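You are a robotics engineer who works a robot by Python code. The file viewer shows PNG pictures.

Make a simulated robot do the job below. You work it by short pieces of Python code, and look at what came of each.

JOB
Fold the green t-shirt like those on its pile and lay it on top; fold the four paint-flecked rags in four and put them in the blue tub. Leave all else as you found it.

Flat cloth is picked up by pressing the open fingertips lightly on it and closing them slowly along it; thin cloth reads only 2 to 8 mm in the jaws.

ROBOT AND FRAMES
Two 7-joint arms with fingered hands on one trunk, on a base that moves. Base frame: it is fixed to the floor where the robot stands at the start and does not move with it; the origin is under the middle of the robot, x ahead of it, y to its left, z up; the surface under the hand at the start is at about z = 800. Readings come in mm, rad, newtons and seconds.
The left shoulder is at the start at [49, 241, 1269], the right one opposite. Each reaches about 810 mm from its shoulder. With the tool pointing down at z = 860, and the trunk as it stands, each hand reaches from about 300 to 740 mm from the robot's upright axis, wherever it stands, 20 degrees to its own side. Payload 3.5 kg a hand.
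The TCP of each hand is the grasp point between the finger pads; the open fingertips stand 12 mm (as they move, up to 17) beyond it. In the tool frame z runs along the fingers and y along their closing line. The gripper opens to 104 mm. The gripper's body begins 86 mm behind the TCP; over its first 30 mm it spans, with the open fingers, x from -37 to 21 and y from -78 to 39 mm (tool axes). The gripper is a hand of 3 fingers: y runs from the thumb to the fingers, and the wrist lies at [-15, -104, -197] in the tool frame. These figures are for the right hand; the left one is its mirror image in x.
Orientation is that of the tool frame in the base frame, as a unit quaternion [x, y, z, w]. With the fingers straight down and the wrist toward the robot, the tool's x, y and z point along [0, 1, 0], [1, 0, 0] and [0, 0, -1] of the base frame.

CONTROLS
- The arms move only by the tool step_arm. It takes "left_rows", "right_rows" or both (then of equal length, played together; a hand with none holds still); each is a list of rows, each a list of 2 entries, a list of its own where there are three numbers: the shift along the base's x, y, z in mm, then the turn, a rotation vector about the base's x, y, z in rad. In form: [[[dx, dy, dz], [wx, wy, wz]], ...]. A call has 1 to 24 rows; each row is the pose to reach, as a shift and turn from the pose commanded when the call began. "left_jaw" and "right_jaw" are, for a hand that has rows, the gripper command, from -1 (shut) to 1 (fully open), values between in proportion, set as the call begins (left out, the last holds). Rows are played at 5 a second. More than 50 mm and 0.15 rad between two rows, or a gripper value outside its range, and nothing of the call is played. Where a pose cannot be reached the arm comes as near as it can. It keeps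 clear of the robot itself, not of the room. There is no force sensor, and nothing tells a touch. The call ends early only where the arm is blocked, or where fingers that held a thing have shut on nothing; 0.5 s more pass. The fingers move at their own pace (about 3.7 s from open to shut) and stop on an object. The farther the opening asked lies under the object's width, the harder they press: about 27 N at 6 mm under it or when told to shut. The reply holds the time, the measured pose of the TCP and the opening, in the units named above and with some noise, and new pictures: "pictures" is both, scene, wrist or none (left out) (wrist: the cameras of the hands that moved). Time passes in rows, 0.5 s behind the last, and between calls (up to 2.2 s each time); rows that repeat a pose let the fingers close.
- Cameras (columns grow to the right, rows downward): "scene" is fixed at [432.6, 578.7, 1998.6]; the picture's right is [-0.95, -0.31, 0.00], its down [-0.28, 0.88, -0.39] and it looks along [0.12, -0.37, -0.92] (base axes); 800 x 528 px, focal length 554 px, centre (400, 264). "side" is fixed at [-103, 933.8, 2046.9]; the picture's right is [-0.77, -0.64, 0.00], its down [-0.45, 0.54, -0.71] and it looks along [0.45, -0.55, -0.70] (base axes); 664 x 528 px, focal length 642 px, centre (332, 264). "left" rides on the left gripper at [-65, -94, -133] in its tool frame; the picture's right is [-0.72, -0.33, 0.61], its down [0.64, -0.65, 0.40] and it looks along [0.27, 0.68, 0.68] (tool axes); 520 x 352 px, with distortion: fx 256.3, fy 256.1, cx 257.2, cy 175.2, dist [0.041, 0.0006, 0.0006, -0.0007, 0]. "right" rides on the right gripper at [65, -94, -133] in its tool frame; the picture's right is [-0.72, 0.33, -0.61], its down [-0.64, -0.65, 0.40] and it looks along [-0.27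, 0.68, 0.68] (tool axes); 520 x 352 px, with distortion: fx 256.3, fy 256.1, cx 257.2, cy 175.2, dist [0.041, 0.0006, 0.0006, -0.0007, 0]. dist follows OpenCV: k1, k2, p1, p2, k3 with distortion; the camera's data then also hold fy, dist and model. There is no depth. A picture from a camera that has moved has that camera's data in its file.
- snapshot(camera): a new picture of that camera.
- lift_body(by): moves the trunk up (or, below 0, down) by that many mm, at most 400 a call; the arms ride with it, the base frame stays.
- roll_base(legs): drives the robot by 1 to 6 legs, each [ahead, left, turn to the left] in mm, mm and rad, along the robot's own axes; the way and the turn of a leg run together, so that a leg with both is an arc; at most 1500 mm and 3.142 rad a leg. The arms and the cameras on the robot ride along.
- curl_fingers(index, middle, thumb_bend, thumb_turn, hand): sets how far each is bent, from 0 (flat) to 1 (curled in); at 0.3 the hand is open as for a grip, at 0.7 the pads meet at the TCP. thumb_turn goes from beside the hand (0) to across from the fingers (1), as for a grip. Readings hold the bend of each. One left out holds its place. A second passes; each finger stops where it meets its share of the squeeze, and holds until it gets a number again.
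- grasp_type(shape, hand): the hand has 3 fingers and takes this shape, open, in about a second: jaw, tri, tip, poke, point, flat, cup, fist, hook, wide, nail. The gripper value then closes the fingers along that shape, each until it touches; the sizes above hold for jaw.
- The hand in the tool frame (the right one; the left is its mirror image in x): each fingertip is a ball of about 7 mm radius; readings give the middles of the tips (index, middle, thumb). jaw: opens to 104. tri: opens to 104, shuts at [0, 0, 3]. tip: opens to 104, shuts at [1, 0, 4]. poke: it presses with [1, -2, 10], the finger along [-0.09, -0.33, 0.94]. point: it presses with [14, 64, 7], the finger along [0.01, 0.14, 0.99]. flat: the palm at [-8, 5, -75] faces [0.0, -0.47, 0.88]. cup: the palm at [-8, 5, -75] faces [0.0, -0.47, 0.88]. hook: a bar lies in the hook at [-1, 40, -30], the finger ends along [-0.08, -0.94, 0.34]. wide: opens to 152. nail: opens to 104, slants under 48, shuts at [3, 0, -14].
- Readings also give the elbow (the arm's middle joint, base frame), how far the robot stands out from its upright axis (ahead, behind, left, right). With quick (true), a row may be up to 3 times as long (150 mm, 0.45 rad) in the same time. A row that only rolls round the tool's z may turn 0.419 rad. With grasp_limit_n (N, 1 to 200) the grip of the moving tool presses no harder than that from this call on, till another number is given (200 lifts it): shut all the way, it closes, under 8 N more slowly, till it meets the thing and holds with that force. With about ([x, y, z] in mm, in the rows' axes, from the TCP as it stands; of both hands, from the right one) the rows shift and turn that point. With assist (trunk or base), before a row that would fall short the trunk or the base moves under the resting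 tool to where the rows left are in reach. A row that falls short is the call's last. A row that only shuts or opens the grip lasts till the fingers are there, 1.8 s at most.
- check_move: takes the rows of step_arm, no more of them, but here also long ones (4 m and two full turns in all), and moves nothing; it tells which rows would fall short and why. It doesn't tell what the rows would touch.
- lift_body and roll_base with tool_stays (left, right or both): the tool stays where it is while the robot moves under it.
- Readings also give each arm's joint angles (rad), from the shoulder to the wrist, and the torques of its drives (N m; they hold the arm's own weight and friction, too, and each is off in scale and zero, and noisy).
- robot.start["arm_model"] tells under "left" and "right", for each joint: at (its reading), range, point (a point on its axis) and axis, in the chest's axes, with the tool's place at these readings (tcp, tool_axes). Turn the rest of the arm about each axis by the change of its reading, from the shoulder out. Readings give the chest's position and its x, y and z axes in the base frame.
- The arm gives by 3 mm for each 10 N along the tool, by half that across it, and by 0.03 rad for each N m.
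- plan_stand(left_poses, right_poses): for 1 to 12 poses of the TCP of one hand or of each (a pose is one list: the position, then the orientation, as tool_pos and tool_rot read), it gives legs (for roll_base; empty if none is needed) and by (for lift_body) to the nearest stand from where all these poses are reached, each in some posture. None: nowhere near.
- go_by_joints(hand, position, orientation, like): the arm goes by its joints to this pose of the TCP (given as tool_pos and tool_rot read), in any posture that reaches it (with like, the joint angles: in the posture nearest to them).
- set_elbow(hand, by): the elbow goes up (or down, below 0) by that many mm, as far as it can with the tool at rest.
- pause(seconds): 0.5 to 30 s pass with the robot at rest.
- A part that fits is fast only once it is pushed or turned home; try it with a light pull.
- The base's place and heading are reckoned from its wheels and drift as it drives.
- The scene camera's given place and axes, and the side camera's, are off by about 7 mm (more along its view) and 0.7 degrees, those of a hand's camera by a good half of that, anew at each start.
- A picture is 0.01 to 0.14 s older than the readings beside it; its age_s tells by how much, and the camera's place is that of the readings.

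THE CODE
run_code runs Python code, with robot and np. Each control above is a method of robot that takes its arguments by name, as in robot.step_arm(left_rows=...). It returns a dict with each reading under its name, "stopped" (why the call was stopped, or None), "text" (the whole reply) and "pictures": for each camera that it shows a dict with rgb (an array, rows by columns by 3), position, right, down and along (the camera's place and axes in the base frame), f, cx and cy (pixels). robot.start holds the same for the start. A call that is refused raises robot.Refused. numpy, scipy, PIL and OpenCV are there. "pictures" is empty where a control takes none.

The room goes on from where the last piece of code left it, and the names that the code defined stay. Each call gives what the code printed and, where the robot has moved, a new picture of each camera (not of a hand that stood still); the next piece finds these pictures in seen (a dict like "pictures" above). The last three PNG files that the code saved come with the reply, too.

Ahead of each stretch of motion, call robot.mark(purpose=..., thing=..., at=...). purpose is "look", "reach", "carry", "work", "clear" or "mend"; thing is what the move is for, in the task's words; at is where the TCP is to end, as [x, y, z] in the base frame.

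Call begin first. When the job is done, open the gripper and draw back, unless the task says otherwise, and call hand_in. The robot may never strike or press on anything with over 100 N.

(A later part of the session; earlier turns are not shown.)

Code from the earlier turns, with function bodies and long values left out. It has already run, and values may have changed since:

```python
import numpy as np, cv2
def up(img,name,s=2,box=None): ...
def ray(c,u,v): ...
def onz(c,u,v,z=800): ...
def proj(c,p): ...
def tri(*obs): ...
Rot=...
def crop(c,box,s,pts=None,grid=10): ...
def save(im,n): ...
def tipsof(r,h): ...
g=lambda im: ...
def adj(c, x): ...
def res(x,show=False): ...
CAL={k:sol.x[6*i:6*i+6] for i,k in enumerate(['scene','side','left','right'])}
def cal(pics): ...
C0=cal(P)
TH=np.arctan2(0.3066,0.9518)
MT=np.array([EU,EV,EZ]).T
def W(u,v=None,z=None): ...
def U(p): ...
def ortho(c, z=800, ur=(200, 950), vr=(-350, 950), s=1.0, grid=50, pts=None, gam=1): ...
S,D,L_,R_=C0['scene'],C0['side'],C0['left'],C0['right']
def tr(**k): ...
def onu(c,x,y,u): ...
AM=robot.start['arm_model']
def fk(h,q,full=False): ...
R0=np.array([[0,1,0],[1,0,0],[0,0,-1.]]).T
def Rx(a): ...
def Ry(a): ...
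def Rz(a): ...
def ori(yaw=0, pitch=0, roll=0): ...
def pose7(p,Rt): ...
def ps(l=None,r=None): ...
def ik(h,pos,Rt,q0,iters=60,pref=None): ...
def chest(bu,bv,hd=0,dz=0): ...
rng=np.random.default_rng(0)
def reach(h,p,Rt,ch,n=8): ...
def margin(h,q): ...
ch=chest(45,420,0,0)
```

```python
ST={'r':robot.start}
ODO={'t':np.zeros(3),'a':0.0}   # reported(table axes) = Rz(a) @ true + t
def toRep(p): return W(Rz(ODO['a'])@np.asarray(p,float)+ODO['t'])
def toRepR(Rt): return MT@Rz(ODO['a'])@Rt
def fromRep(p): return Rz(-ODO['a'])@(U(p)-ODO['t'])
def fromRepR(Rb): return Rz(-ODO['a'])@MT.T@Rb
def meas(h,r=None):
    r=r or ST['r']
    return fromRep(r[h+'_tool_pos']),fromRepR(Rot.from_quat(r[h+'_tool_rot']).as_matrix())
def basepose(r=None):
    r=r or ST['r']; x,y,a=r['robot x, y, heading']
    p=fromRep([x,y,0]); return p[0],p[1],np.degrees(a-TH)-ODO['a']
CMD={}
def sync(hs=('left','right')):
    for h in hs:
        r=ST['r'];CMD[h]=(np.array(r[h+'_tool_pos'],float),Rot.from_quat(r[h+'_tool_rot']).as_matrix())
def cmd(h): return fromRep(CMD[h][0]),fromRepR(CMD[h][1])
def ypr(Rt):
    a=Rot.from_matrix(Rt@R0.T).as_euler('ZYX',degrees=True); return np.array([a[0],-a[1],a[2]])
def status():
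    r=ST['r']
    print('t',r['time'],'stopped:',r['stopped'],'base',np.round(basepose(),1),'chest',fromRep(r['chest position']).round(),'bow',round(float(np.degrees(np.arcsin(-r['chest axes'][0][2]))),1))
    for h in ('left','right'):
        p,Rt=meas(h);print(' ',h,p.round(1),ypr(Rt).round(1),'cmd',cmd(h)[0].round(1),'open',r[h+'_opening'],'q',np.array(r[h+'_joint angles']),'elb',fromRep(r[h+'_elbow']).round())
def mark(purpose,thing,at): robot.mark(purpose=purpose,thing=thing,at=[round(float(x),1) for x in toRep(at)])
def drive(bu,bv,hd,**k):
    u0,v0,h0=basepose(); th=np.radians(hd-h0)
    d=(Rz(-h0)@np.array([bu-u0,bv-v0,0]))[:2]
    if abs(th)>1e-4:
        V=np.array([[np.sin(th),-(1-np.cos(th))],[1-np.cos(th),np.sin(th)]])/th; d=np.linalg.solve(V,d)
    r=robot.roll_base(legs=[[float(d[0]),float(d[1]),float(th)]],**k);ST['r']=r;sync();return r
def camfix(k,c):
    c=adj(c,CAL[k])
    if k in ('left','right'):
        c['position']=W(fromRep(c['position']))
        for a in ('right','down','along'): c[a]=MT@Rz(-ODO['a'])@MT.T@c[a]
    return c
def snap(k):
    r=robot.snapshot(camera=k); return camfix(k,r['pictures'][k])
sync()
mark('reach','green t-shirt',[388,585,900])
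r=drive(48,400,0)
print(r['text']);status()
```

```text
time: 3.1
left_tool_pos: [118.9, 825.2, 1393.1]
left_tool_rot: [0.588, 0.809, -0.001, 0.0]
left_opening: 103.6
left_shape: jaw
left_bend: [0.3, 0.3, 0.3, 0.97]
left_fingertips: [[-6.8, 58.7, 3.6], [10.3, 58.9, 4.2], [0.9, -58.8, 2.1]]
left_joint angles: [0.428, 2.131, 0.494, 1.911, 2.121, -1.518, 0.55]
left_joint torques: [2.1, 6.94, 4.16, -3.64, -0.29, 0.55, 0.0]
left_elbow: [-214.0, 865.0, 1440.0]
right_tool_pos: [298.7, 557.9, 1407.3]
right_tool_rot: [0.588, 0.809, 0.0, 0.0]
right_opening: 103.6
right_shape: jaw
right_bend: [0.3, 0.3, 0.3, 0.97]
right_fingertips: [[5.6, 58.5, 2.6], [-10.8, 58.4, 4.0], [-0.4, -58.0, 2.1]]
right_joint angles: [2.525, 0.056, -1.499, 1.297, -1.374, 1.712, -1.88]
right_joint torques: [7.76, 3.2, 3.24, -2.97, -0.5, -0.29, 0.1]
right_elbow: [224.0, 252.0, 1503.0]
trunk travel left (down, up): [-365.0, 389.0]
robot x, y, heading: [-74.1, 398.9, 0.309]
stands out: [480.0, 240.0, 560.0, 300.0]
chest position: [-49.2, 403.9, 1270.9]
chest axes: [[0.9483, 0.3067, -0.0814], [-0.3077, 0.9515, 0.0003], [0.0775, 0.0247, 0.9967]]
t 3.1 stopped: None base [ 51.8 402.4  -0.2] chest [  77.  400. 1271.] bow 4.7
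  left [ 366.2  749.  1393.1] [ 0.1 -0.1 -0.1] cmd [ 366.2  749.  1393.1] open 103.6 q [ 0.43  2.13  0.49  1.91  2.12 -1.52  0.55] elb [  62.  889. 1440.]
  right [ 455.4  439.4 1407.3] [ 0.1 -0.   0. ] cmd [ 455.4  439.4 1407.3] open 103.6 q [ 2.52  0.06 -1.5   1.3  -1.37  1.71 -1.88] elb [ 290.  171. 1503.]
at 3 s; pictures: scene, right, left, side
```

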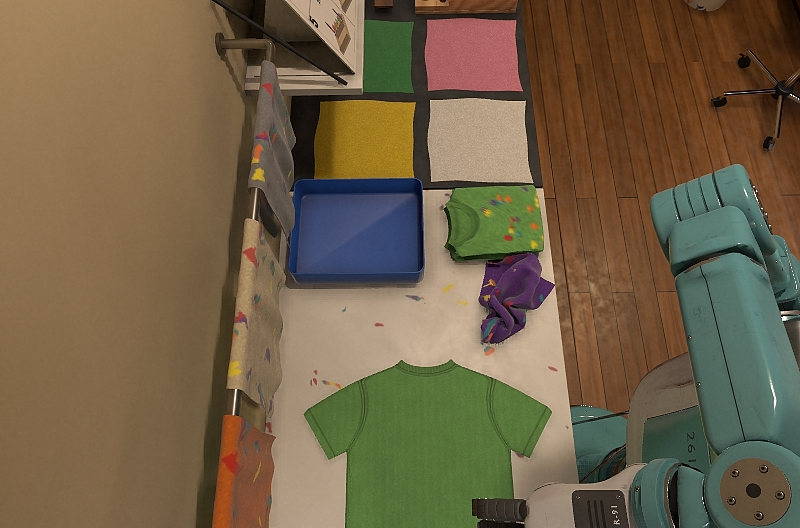

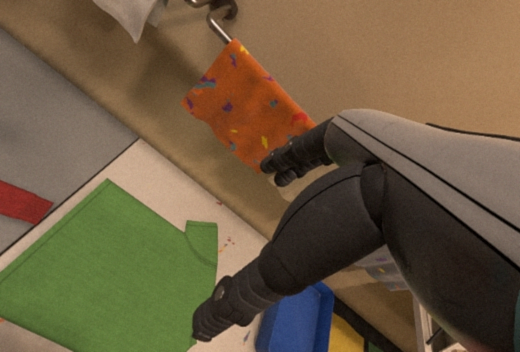

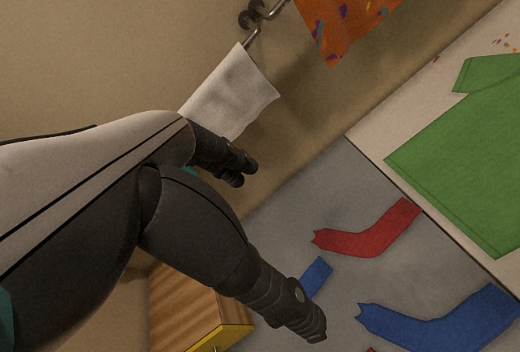

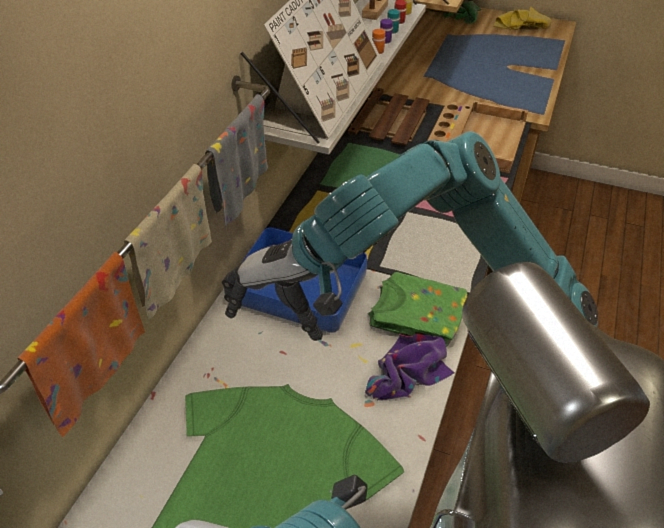

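```python
def pics(): return {k:camfix(k,v) for k,v in seen.items()}
C1=pics()
save(np.vstack([ortho(C1['left'],z=803,ur=(300,900),vr=(100,1000),s=1.3),ortho(C1['right'],z=803,ur=(300,900),vr=(100,1000),s=1.3)]),'a.png')
save(np.hstack([crop(C1['scene'],(465,240,570,360),8),crop(C1['side'],(355,305,465,425),8)]),'b.png')
def at(c,x,y,z=803): return U(onz(c,x,y,z)).round(1)
save(np.vstack([crop(C1['left'],(370,20,520,280),4)[:,:600],crop(C1['right'],(90,170,240,300),4)]),'c.png')
```

```text
at 3 s; pictures: a.png, b.png, c.png
```

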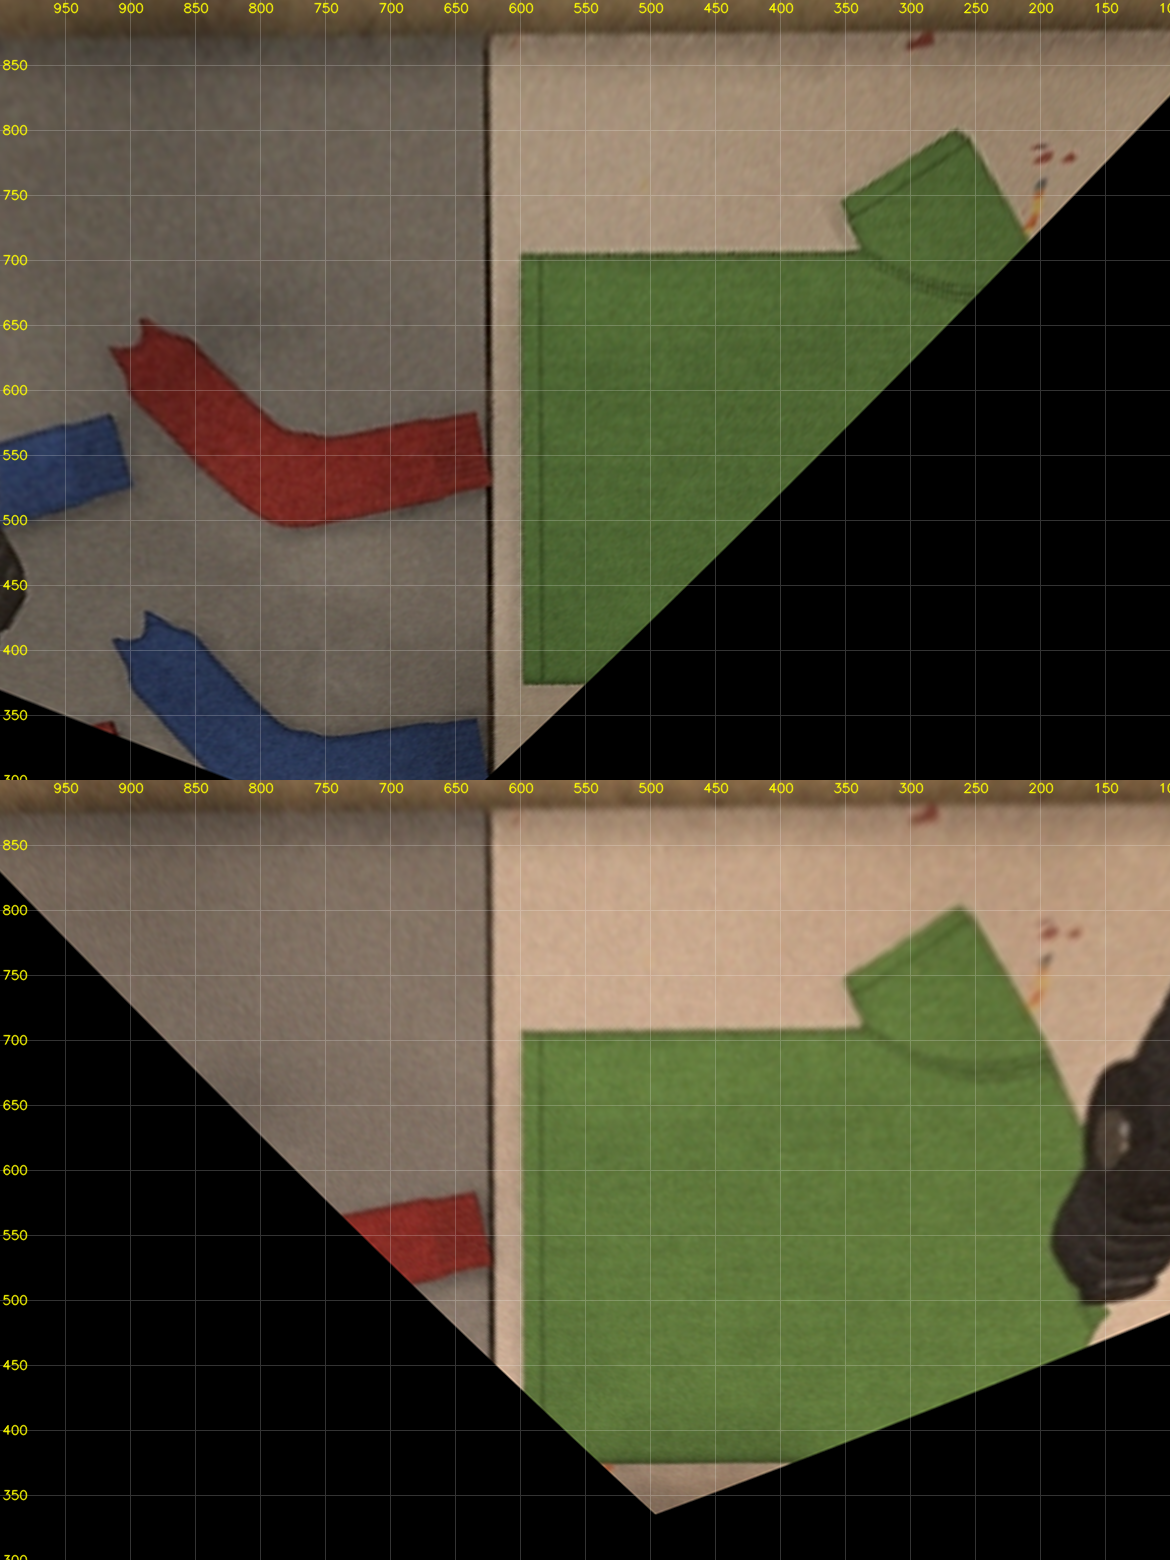

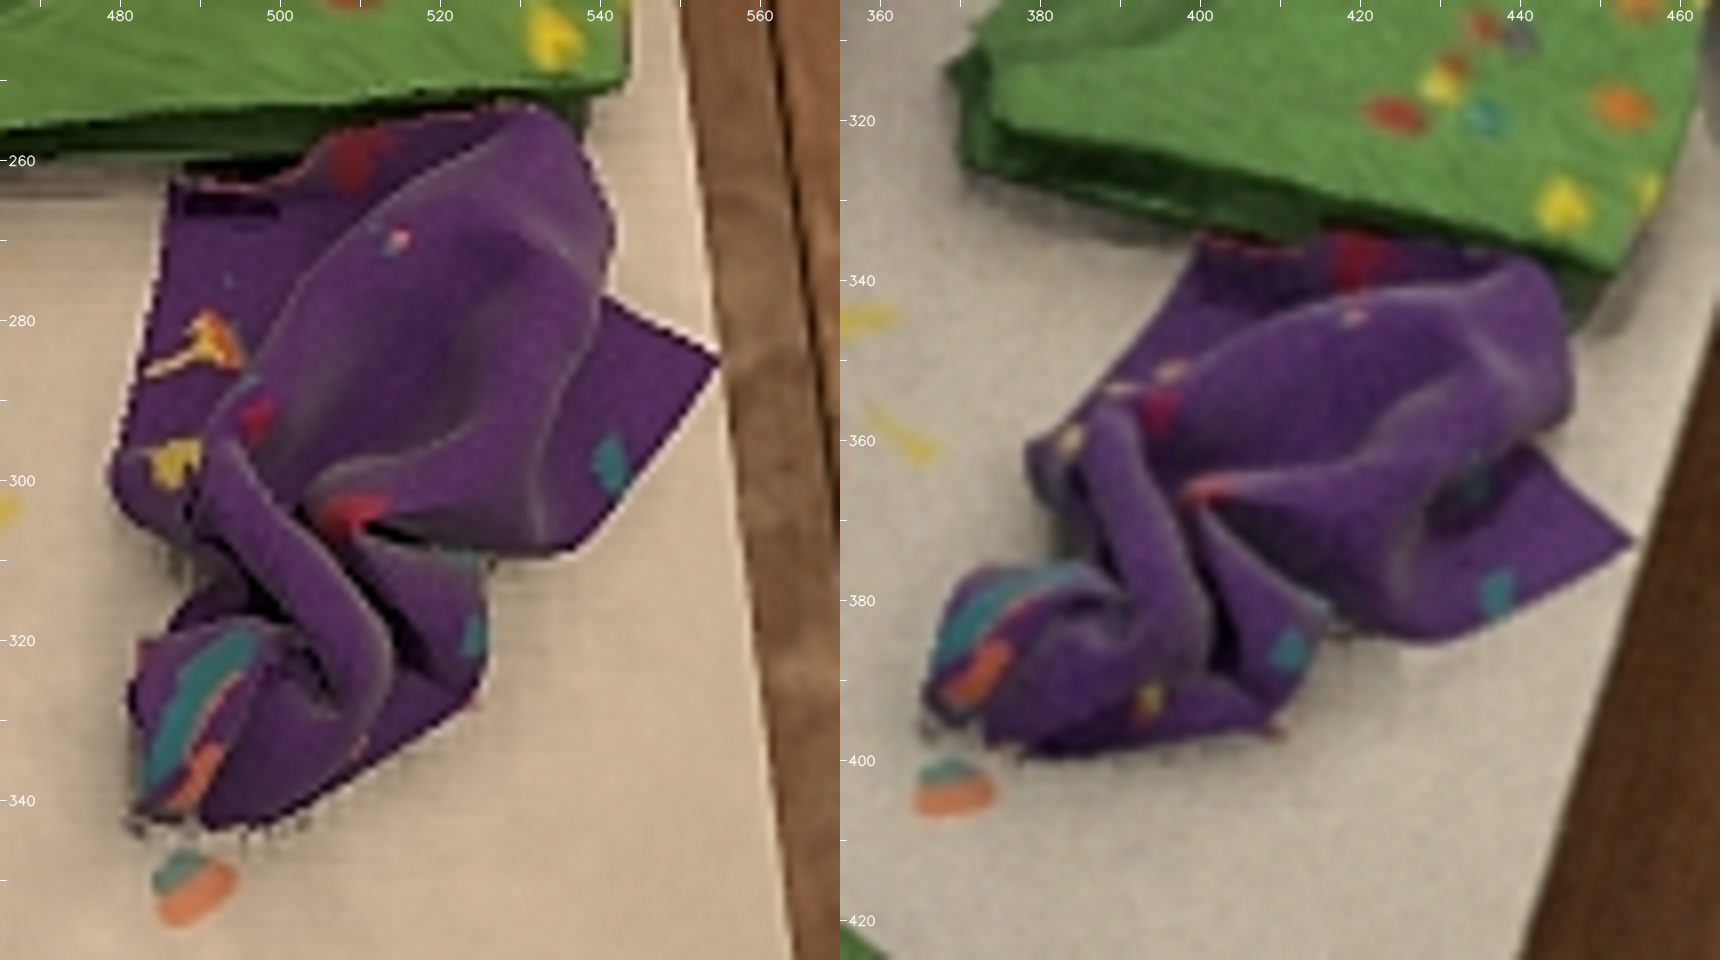

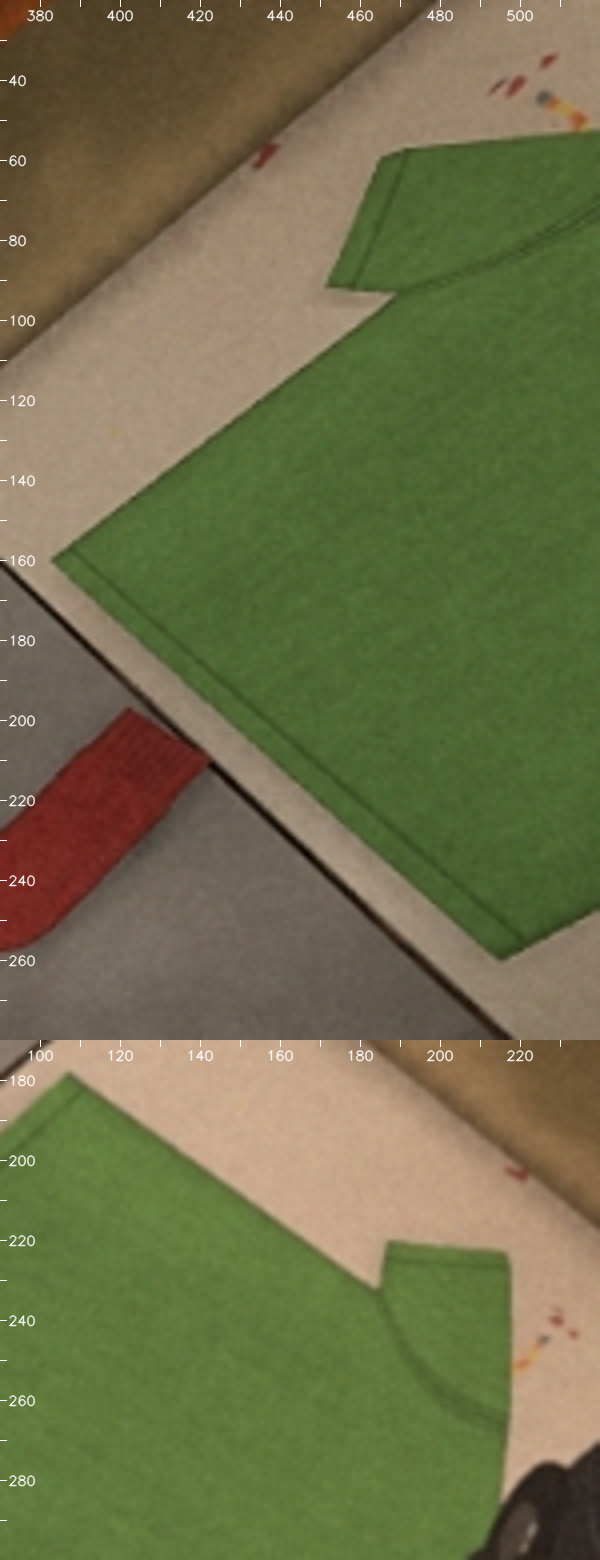

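```python
def pose7(p,Rt): return list(map(float,toRep(p)))+list(map(float,Rot.from_matrix(toRepR(Rt)).as_quat()))
for yaw in (-30,-15,0,15,60):
    print(yaw,ps(None,[([315,283,815],ori(yaw))]))
print(ps([([395,582,815],ori()),([520,582,820],ori(0,-35))],[([600,283,825],ori(30,-20))]))
print(ps(None,[([600,283,825],ori(30,-30))]))
def curchest():
    r=ST['r']; return fromRep(r['chest position']),fromRepR(np.array(r['chest axes']).T)
ch=curchest()
for h,p,Rt in (('left',[395,582,900],ori()),('right',[315,283,900],ori(-15)),('right',[315,283,815],ori(-15))):
    sols=reach(h,p,Rt,ch,30); sols.sort(key=lambda q:q[0])
    for q in sols[::3]: print(h,q,round(margin(h,q),2),(ch[1]@fk(h,q,True)[2][3]+ch[0]).round())
```

```text
-30 legs: [] by: 100.0
-15 legs: [] by: 0.0
0 legs: [] by: 0.0
15 legs: [] by: 0.0
60 legs: [] by: 0.0
legs: [[75.0, -150.0, 0.0], [0.0, 0.0, 0.262]] by: -100.0
legs: [] by: -200.0
left [-0.22 -0.37 -0.01  2.41 -0.22 -1.43 -0.27] 0.03 [ 40. 531. 992.]
left [-0.22 -0.35 -0.02  2.41 -0.22 -1.43 -0.25] 0.05 [ 39. 535. 991.]
left [-0.22 -0.24 -0.07  2.41 -0.2  -1.46 -0.13] 0.11 [ 38. 567. 981.]
left [-0.18  0.03 -0.2   2.41 -0.14 -1.5   0.15] 0.11 [ 45. 642. 971.]
left [-0.13  0.22 -0.3   2.41 -0.09 -1.53  0.36] 0.11 [ 60. 697. 974.]
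left [ 0.03  0.56 -0.55  2.41  0.02 -1.54  0.76] 0.11 [ 108.  788. 1005.]
left [ 0.34  0.83 -0.92  2.41  0.11 -1.52  1.14] 0.11 [ 169.  847. 1060.]
right [-0.63 -0.37 -0.49  2.47 -0.77 -1.22  0.26] 0.03 [ -64.  281. 1044.]
right [-0.63 -0.37 -0.49  2.47 -0.77 -1.22  0.26] 0.03 [ -64.  281. 1044.]
right [-0.63 -0.37 -0.49  2.47 -0.77 -1.22  0.26] 0.03 [ -64.  280. 1043.]
right [-0.53 -0.21 -0.55  2.47 -0.76 -1.36  0.41] 0.04 [ -51.  236. 1016.]
right [-0.16  0.25 -0.83  2.47  2.54  1.76 -2.25] 0.05 [ 45. 105. 976.]
right [-0.04  0.35 -0.94  2.47 -0.53 -1.85  1.03] 0.04 [ 79.  79. 978.]
right [ 1.23  0.43 -2.08  2.47 -2.78  1.98 -0.78] 0.03 [ 351.   57. 1139.]
right [-0.65 -0.37 -0.32  2.21 -0.7  -0.93  0.35] 0.03 [ -67.  277. 1044.]
right [-0.65 -0.37 -0.32  2.21 -0.7  -0.93  0.35] 0.03 [ -67.  276. 1043.]
right [-0.55 -0.15 -0.44  2.21 -0.71 -1.1   0.58] 0.26 [ -58.  215. 1015.]
right [-0.5  -0.03 -0.51  2.21 -0.7  -1.19  0.7 ] 0.3 [ -46.  183. 1003.]
right [-0.31  0.23 -0.72  2.21 -0.63 -1.4   0.98] 0.3 [  3. 109. 986.]
right [ 0.3   0.57 -1.37  2.21  2.82  1.73 -1.54] 0.04 [ 161.   20. 1008.]
at 3 s; pictures: scene, side
```

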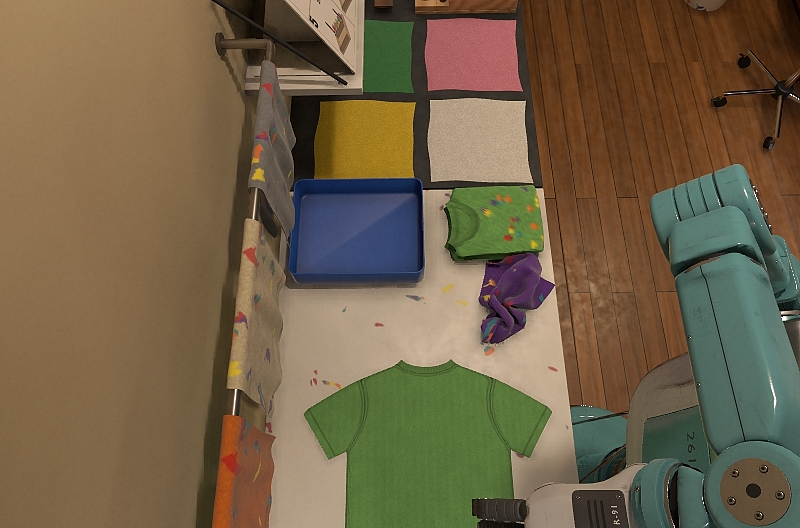

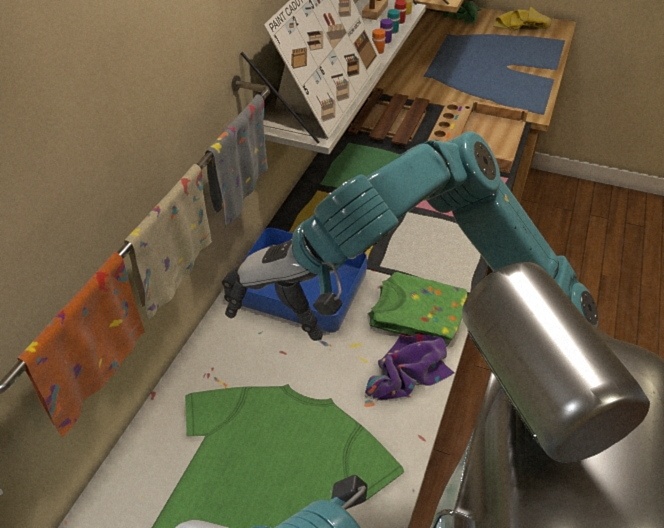

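```python
def goj(h,p,Rt,like=None):
    x=pose7(p,Rt);k={} if like is None else {'like':[float(a) for a in like]}
    r=robot.go_by_joints(hand=h,position=x[:3],orientation=x[3:],**k);ST['r']=r;sync([h]);return r
mark('reach','green t-shirt',[360,281,905])
r=goj('right',[360,281,905],ori(-15),[-0.1,0.45,-0.8,2.35,-0.4,-1.55,0.95]);status()
mark('reach','green t-shirt',[405,581,905])
r=goj('left',[405,581,905],ori(0),[0.05,0.55,-0.55,2.35,0.0,-1.5,0.75]);status()
```

```text
t 8.8 stopped: None base [ 51.7 402.5  -0.2] chest [  77.  400. 1271.] bow 4.7
  left [ 366.2  749.5 1393. ] [ 0.1 -0.1 -0.1] cmd [ 366.2  749.  1393.1] open 103.6 q [ 0.43  2.13  0.49  1.91  2.12 -1.52  0.55] elb [  62.  889. 1439.]
  right [359.9 281.  904.4] [-15.1  -0.1   0.1] cmd [359.9 281.  904.4] open 103.7 q [-0.01  0.24 -0.76  2.4  -0.46 -1.8   0.88] elb [ 91. 108. 970.]
Traceback (most recent call last):
  File "code14", line 8, in <module>
    r=goj('left',[405,581,905],ori(0),[0.05,0.55,-0.55,2.35,0.0,-1.5,0.75]);status()
  File "code14", line 4, in goj
    r=robot.go_by_joints(hand=h,position=x[:3],orientation=x[3:],**k);ST['r']=r;sync([h]);return r
Refused: it found no way there; nothing moved
at 9 s; pictures: scene, right, side
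```

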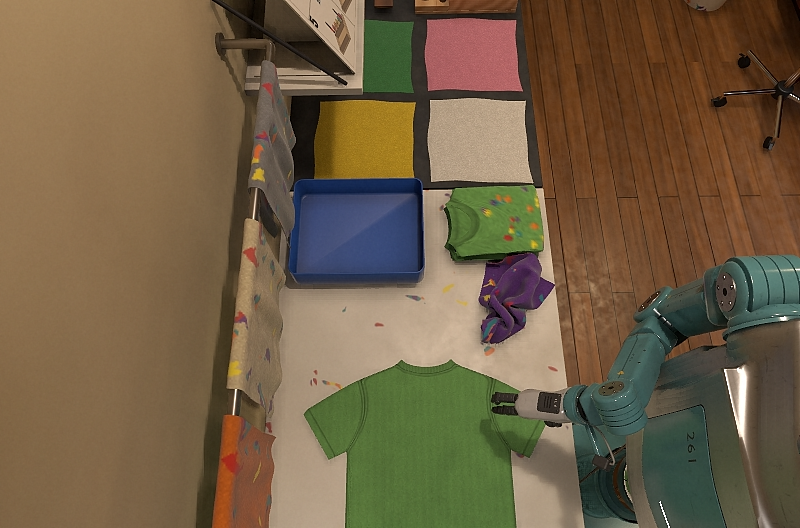

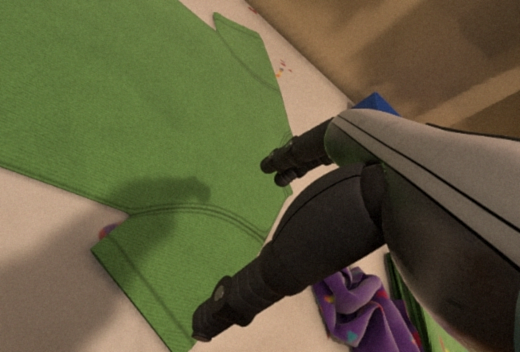

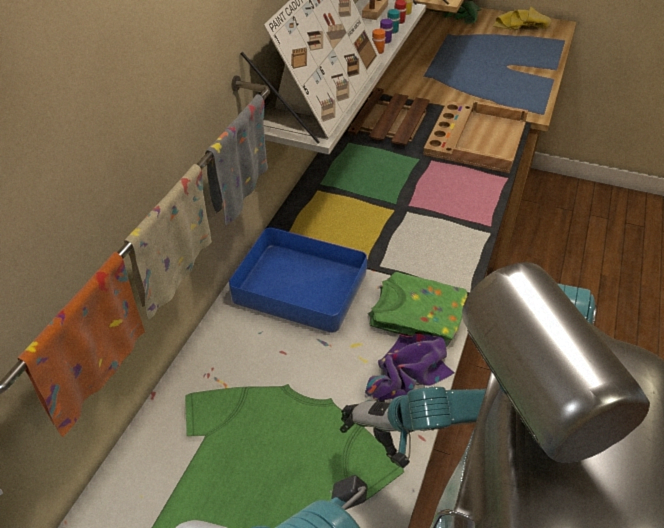

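```python
from scipy.spatial.transform import Slerp
def seg(a,b,n=None,step=40,ang=0.13):
    (p0,Ra),(p1,Rb)=a,b;p0=np.array(p0,float);p1=np.array(p1,float)
    rv=Rot.from_matrix(Rb@Ra.T).as_rotvec()
    if n is None: n=max(1,int(np.ceil(max(np.linalg.norm(p1-p0)/step,np.linalg.norm(rv)/ang))))
    return [(p0+(p1-p0)*t,Rot.from_rotvec(rv*t).as_matrix()@Ra) for t in np.arange(1,n+1)/n]
def rowsof(h,path):
    p0,Rb=CMD[h]
    return [[[float(x) for x in toRep(p)-p0],[float(x) for x in Rot.from_matrix(toRepR(Rt)@Rb.T).as_rotvec()]] for p,Rt in path]
def chk(l=None,r=None):
    k={}
    for h,pa in (('left',l),('right',r)):
        if pa:
            if len(pa)>24: pa=[pa[int(round(i))] for i in np.linspace(0,len(pa)-1,24)]
            k[h+'_rows']=rowsof(h,pa)
    x=robot.check_move(**k);print(x['text'])
def sim(h,path,q=None,ch=None,show=True):
    q=np.array(ST['r'][h+'_joint angles']) if q is None else q; cp,Rc=ch or curchest();out=[]
    for p,Rt in path:
        q,e1,e2=ik(h,Rc.T@(p-cp),Rc.T@Rt,q);out.append(q)
        if show: print(np.round(p),q,round(margin(h,q),2),round(e1,1),(Rc@fk(h,q,True)[2][3]+cp).round())
    return out
pa=seg(cmd('left'),([480,660,1150],ori()))+seg(([480,660,1150],ori()),([405,581,905],ori()))
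chk(l=pa);sim('left',pa)
qs=np.array(ST['r']['left_joint angles']);cp,Rc=curchest()
for tgt in ([405,581,905],[480,620,930],[520,640,1000]):
  for q1 in sorted(reach('left',tgt,ori(),(cp,Rc),12),key=lambda q:q[1])[::2]:
    pts=np.array([Rc@fk('left',qs+(q1-qs)*t)[0]+cp for t in np.linspace(0,1,15)])
    d=pts[-1]-pts[0];d/=np.linalg.norm(d);e=pts-pts[0];dev=np.linalg.norm(e-np.outer(e@d,d),axis=1).max()
    print(tgt,q1,round(dev),pts[:,2].min().round())
```

```text
left hand would fall short: row 15 (row 15: joint 1, 2 at its end (1 is at the shoulder); short by 28.0 mm and 0.0 rad; another posture of the arm reaches the last pose; with assist the robot looks for a place from which the rows are in reach)
left fingertips at the last pose, as now bent (base frame): [[264.0, 690.0, 902.0], [260.0, 706.0, 901.0], [151.0, 660.0, 903.0]]
[ 380.  738. 1363.] [ 0.4   2.11  0.47  2.01  2.07 -1.44  0.62] 0.46 0.0 [  69.  893. 1434.]
[ 395.  727. 1332.] [ 0.36  2.1   0.44  2.1   2.01 -1.35  0.69] 0.42 0.0 [  78.  895. 1432.]
[ 409.  716. 1302.] [ 0.3   2.1   0.41  2.17  1.94 -1.25  0.76] 0.35 0.0 [  88.  895. 1433.]
[ 423.  704. 1272.] [ 0.21  2.12  0.4   2.22  1.86 -1.15  0.84] 0.29 0.0 [ 101.  892. 1438.]
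[ 437.  693. 1241.] [ 0.12  2.15  0.38  2.27  1.77 -1.05  0.93] 0.25 0.0 [ 117.  887. 1445.]
[ 452.  682. 1211.] [ 0.    2.2   0.38  2.29  1.66 -0.94  1.04] 0.22 0.0 [ 138.  878. 1453.]
[ 466.  671. 1180.] [-0.12  2.26  0.38  2.3   1.53 -0.85  1.16] 0.21 0.0 [ 164.  866. 1460.]
[ 480.  660. 1150.] [-0.26  2.32  0.39  2.29  1.39 -0.78  1.31] 0.22 0.0 [ 193.  854. 1462.]
[ 469.  649. 1115.] [-0.35  2.34  0.39  2.37  1.19 -0.77  1.52] 0.14 0.0 [ 212.  849. 1456.]
[ 459.  637. 1080.] [-0.48  2.35  0.42  2.43  0.98 -0.82  1.72] 0.09 0.0 [ 237.  846. 1442.]
[ 448.  626. 1045.] [-0.64  2.37  0.46  2.46  0.8  -0.9   1.89] 0.05 0.0 [ 265.  842. 1420.]
[ 437.  615. 1010.] [-0.81  2.4   0.5   2.48  0.64 -0.99  2.02] 0.03 0.0 [ 293.  835. 1394.]
[426. 604. 975.] [-0.99  2.45  0.53  2.47  0.5  -1.08  2.14] 0.04 0.0 [ 320.  823. 1364.]
[416. 592. 940.] [-1.12  2.54  0.52  2.44  0.39 -1.14  2.27] 0.03 0.5 [ 345.  801. 1338.]
[405. 581. 905.] [-1.12  2.54  0.44  2.43  0.3  -1.06  2.32] 0.03 27.0 [ 344.  803. 1336.]
[405, 581, 905] [-0.18 -0.36 -0.02  2.39 -0.23 -1.46 -0.25] 180 901.0
[405, 581, 905] [-0.16 -0.08 -0.15  2.39 -0.16 -1.52  0.04] 182 899.0
[405, 581, 905] [-0.1   0.17 -0.28  2.39 -0.09 -1.55  0.31] 185 899.0
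[405, 581, 905] [ 1.69  0.73 -2.38  2.39  0.3  -1.29  2.09] 162 905.0
[480, 620, 930] [ 0.14 -0.08  0.03  2.21 -0.05 -1.62 -0.07] 169 930.0
[480, 620, 930] [ 0.16  0.22 -0.15  2.21  0.1  -1.62  0.25] 166 930.0
[480, 620, 930] [ 0.81  0.97 -1.14  2.21  0.45 -1.33  1.19] 169 930.0
[480, 620, 930] [ 1.36  1.01 -1.77  2.21  0.49 -1.18  1.49] 165 930.0
[520, 640, 1000] [ 0.48 -0.36  0.29  2.15 -0.26 -1.79 -0.44] 183 1000.0
[520, 640, 1000] [ 0.44  0.32 -0.15  2.15  0.26 -1.79  0.3 ] 157 1000.0
[520, 640, 1000] [ 1.73  1.03 -1.92  2.15  0.79 -1.1   1.37] 137 1000.0
[520, 640, 1000] [-1.06  2.24  0.78  2.15  0.79 -0.92  1.58] 97 1000.0
[520, 640, 1000] [-0.87  2.42  0.5   2.15  0.75 -0.75  1.81] 113 1000.0
at 9 s; pictures: scene, side
```

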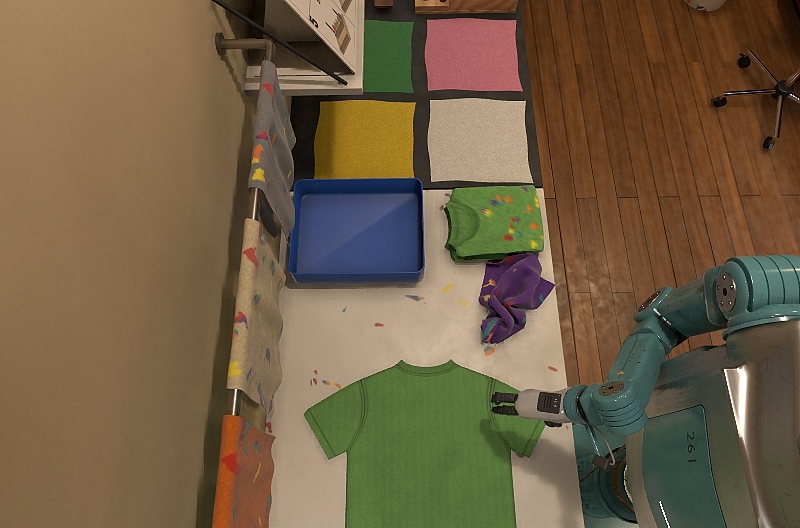

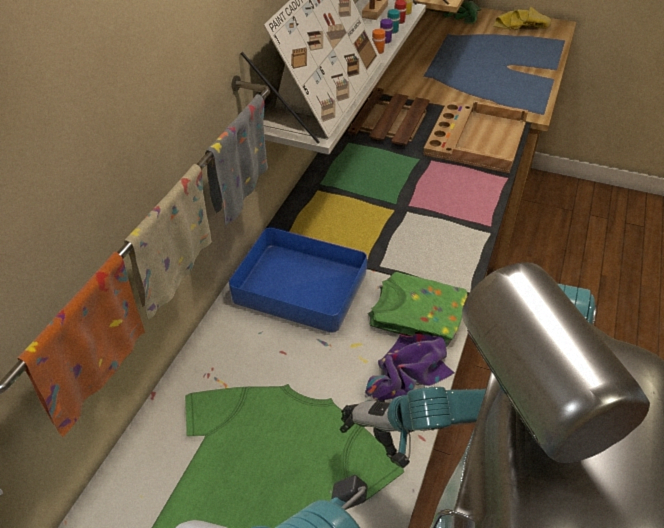

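```python
for tgt,like in (([450,595,910],[0.3,0.6,-0.65,2.25,0.15,-1.5,0.8]),([480,620,930],[0.3,0.5,-0.5,2.21,0.2,-1.55,0.6]),([520,630,1000],[0.5,0.45,-0.3,2.15,0.3,-1.75,0.45])):
    try:
        mark('reach','green t-shirt',tgt)
        r=goj('left',tgt,ori(0),like);status();break
    except robot.Refused as e: print(tgt,e)
```

```text
[450, 595, 910] it found no way there; nothing moved
[480, 620, 930] it found no way there; nothing moved
t 12.3 stopped: None base [ 51.7 402.5  -0.2] chest [  77.  400. 1271.] bow 4.6
  left [ 519.6  630.3 1000. ] [-0.  -0.1  0.2] cmd [ 519.6  630.3 1000. ] open 103.6 q [ 0.47  0.43 -0.28  2.15  0.34 -1.76  0.46] elb [ 228.  761. 1025.]
  right [360.1 281.3 904.7] [-15.1  -0.1   0.1] cmd [359.9 281.  904.4] open 103.7 q [-0.01  0.24 -0.76  2.39 -0.46 -1.8   0.88] elb [ 91. 108. 971.]
at 12 s; pictures: scene, left, side
```

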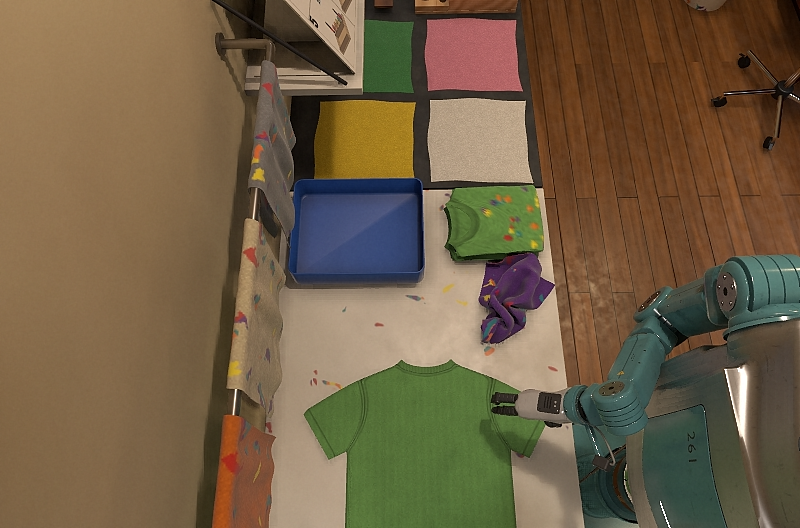

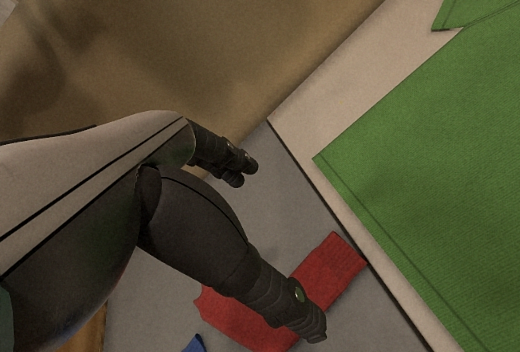

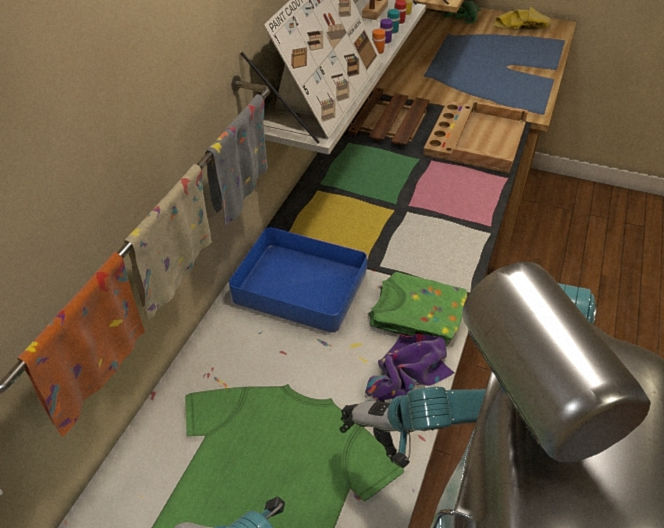

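```python
def J(op): return float(np.clip(op/52.-1,-1,1))
LOG=[]
def go(l=None,r=None,lj=None,rj=None,pictures=None,**k):
    # l, r: lists of (pos,R) in table frame; lj, rj: openings in mm
    n=max(len(l or []),len(r or []))
    if l is None and lj is not None: l=[cmd('left')]
    if r is None and rj is not None: r=[cmd('right')]
    n=max(n,1)
    pa={h:list(p)+[p[-1]]*(n-len(p)) for h,p in (('left',l),('right',r)) if p}
    for i in range(0,n,24):
        a=dict(k)
        for h in pa: a[h+'_rows']=rowsof(h,pa[h][i:i+24])
        if i==0:
            if lj is not None:a['left_jaw']=J(lj)
            if rj is not None:a['right_jaw']=J(rj)
        if pictures and i+24>=n:a['pictures']=pictures
        x=robot.step_arm(**a);ST['r']=x;LOG.append(x)
        bad=bool(x['stopped'])
        for h in pa:
            p,Rt=pa[h][i:i+24][-1];CMD[h]=(toRep(p),toRepR(Rt))
            if np.linalg.norm(meas(h)[0]-p)>12: bad=True
        if bad:
            print('!! SHORT/STOP',x['stopped']);print(x['text']);sync(list(pa));raise RuntimeError('short')
    return x
def ease(n): 
    t=np.arange(1,n+1)/n; return t*t*(3-2*t)
def eseg(a,b,n):
    (p0,Ra),(p1,Rb)=a,b;p0=np.array(p0,float);p1=np.array(p1,float)
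    rv=Rot.from_matrix(Rb@Ra.T).as_rotvec()
    return [(p0+(p1-p0)*t,Rot.from_rotvec(rv*t).as_matrix()@Ra) for t in ease(n)]
def tipsT(h):
    p,Rt=meas(h);return p+np.array(ST['r'][h+'_fingertips'])@Rt.T
pl=eseg(cmd('left'),([396,581,835],ori(0)),12);pr=eseg(cmd('right'),([323,283,835],ori(-15)),12)
chk(pl,pr)
mark('reach','green t-shirt',[396,581,818])
go(pl,pr,32,32);status()
for h in ('left','right'):print(ST['r'][h+'_fingertips'],ST['r'][h+'_bend'],tipsT(h))
```

```text
every row is in reach
left fingertips at the last pose, as now bent (base frame): [[256.0, 686.0, 832.0], [252.0, 703.0, 831.0], [143.0, 656.0, 833.0]]
right fingertips at the last pose, as now bent (base frame): [[278.0, 377.0, 833.0], [280.0, 361.0, 832.0], [162.0, 365.0, 834.0]]
t 15.0 stopped: None base [ 51.7 402.5  -0.2] chest [  77.  400. 1271.] bow 4.7
  left [395.7 580.7 834.7] [-0.  -0.1 -0.3] cmd [396. 581. 835.] open 33.2 q [-0.13  0.43 -0.46  2.22 -0.09 -1.29  0.64] elb [ 63. 754. 990.]
  right [323.5 283.2 835.3] [-15.1  -0.1   0.1] cmd [323. 283. 835.] open 30.5 q [-0.17  0.33 -0.83  2.27 -0.55 -1.56  1.06] elb [ 44.  84. 981.]
[[-6.0, 22.9, 3.0], [11.6, 23.5, 4.6], [-0.4, -24.0, 2.5]] [0.57, 0.58, 0.57, 1.0] [[418.61 574.71 831.71]
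 [419.22 592.3  830.01]
 [371.72 580.34 832.22]]
[[6.6, 22.9, 3.7], [-11.9, 22.7, 4.0], [0.1, -24.5, 2.7]] [0.58, 0.58, 0.58, 1.0] [[347.35 283.66 831.58]
 [342.34 265.85 831.25]
 [299.9  289.73 832.63]]
at 15 s; pictures: scene, right, left, side
```

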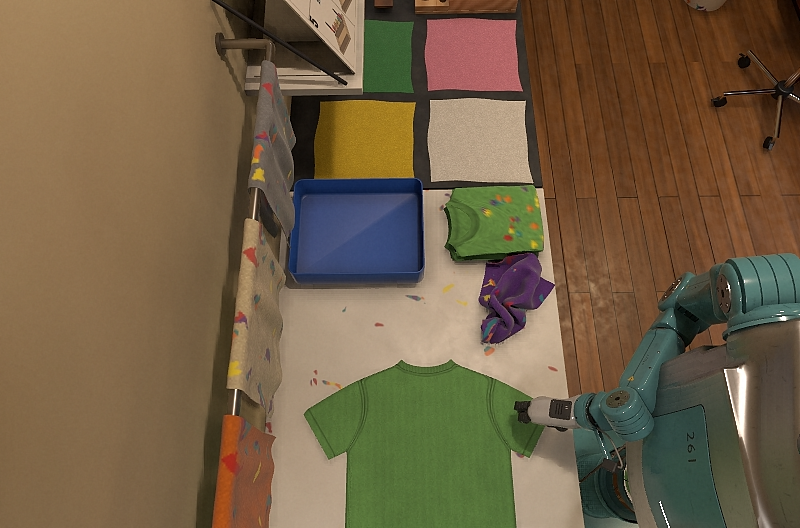

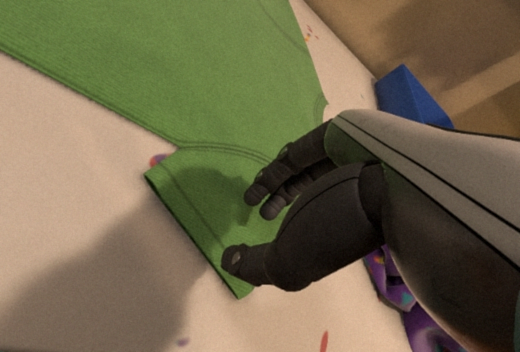

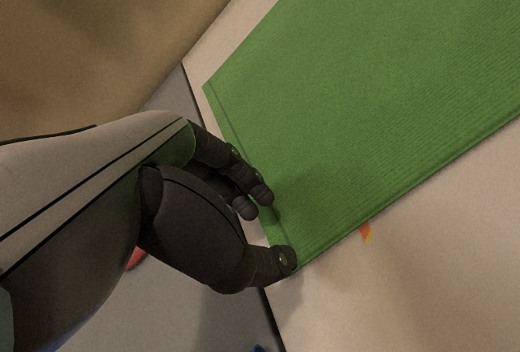

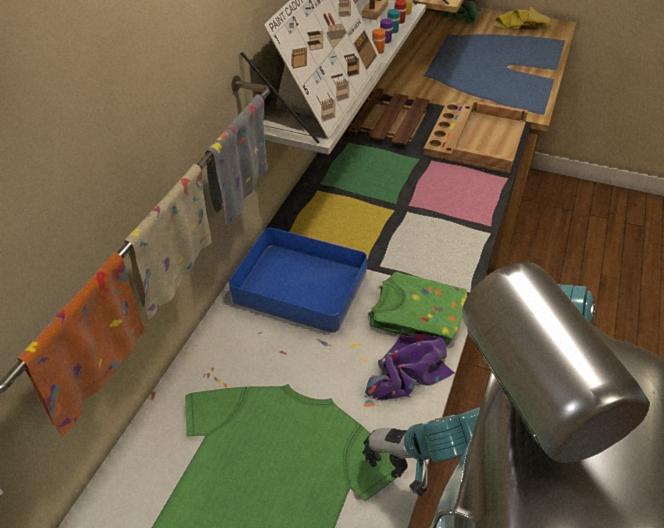

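```python
C=pics()
def ann(c,pts3,s=3,box=(0,0,520,352),gam=0.8):
    im=crop(c,box,s,proj(c,np.array([W(p) for p in pts3])) if len(pts3) else None,grid=20)
    return (255*(im/255.)**gam).astype(np.uint8)
ims=[]
for h in ('left','right'):
    t=tipsT(h);f=t.copy();f[:,2]=803
    ims.append(ann(C[h],list(t)+list(f),4,(130,130,390,330)))
save(np.vstack(ims),'a.png')
save(np.hstack([ortho(C['left'],803,(330,480),(480,640),5,10,tipsT('left')),ortho(C['right'],803,(260,410),(220,380),5,10,tipsT('right'))]),'b.png')
print(tri((C['right'],144.5,173.5),(C0['scene'],1058/2,915/2)),U(tri((C['right'],144.5,173.5),(C0['scene'],1058/2,915/2))[0]))
```

```text
(array([214.8, 438.5, 809.5]), [0.4, 0.4]) [338.9  351.52 809.5 ]
at 15 s; pictures: a.png, b.png
```

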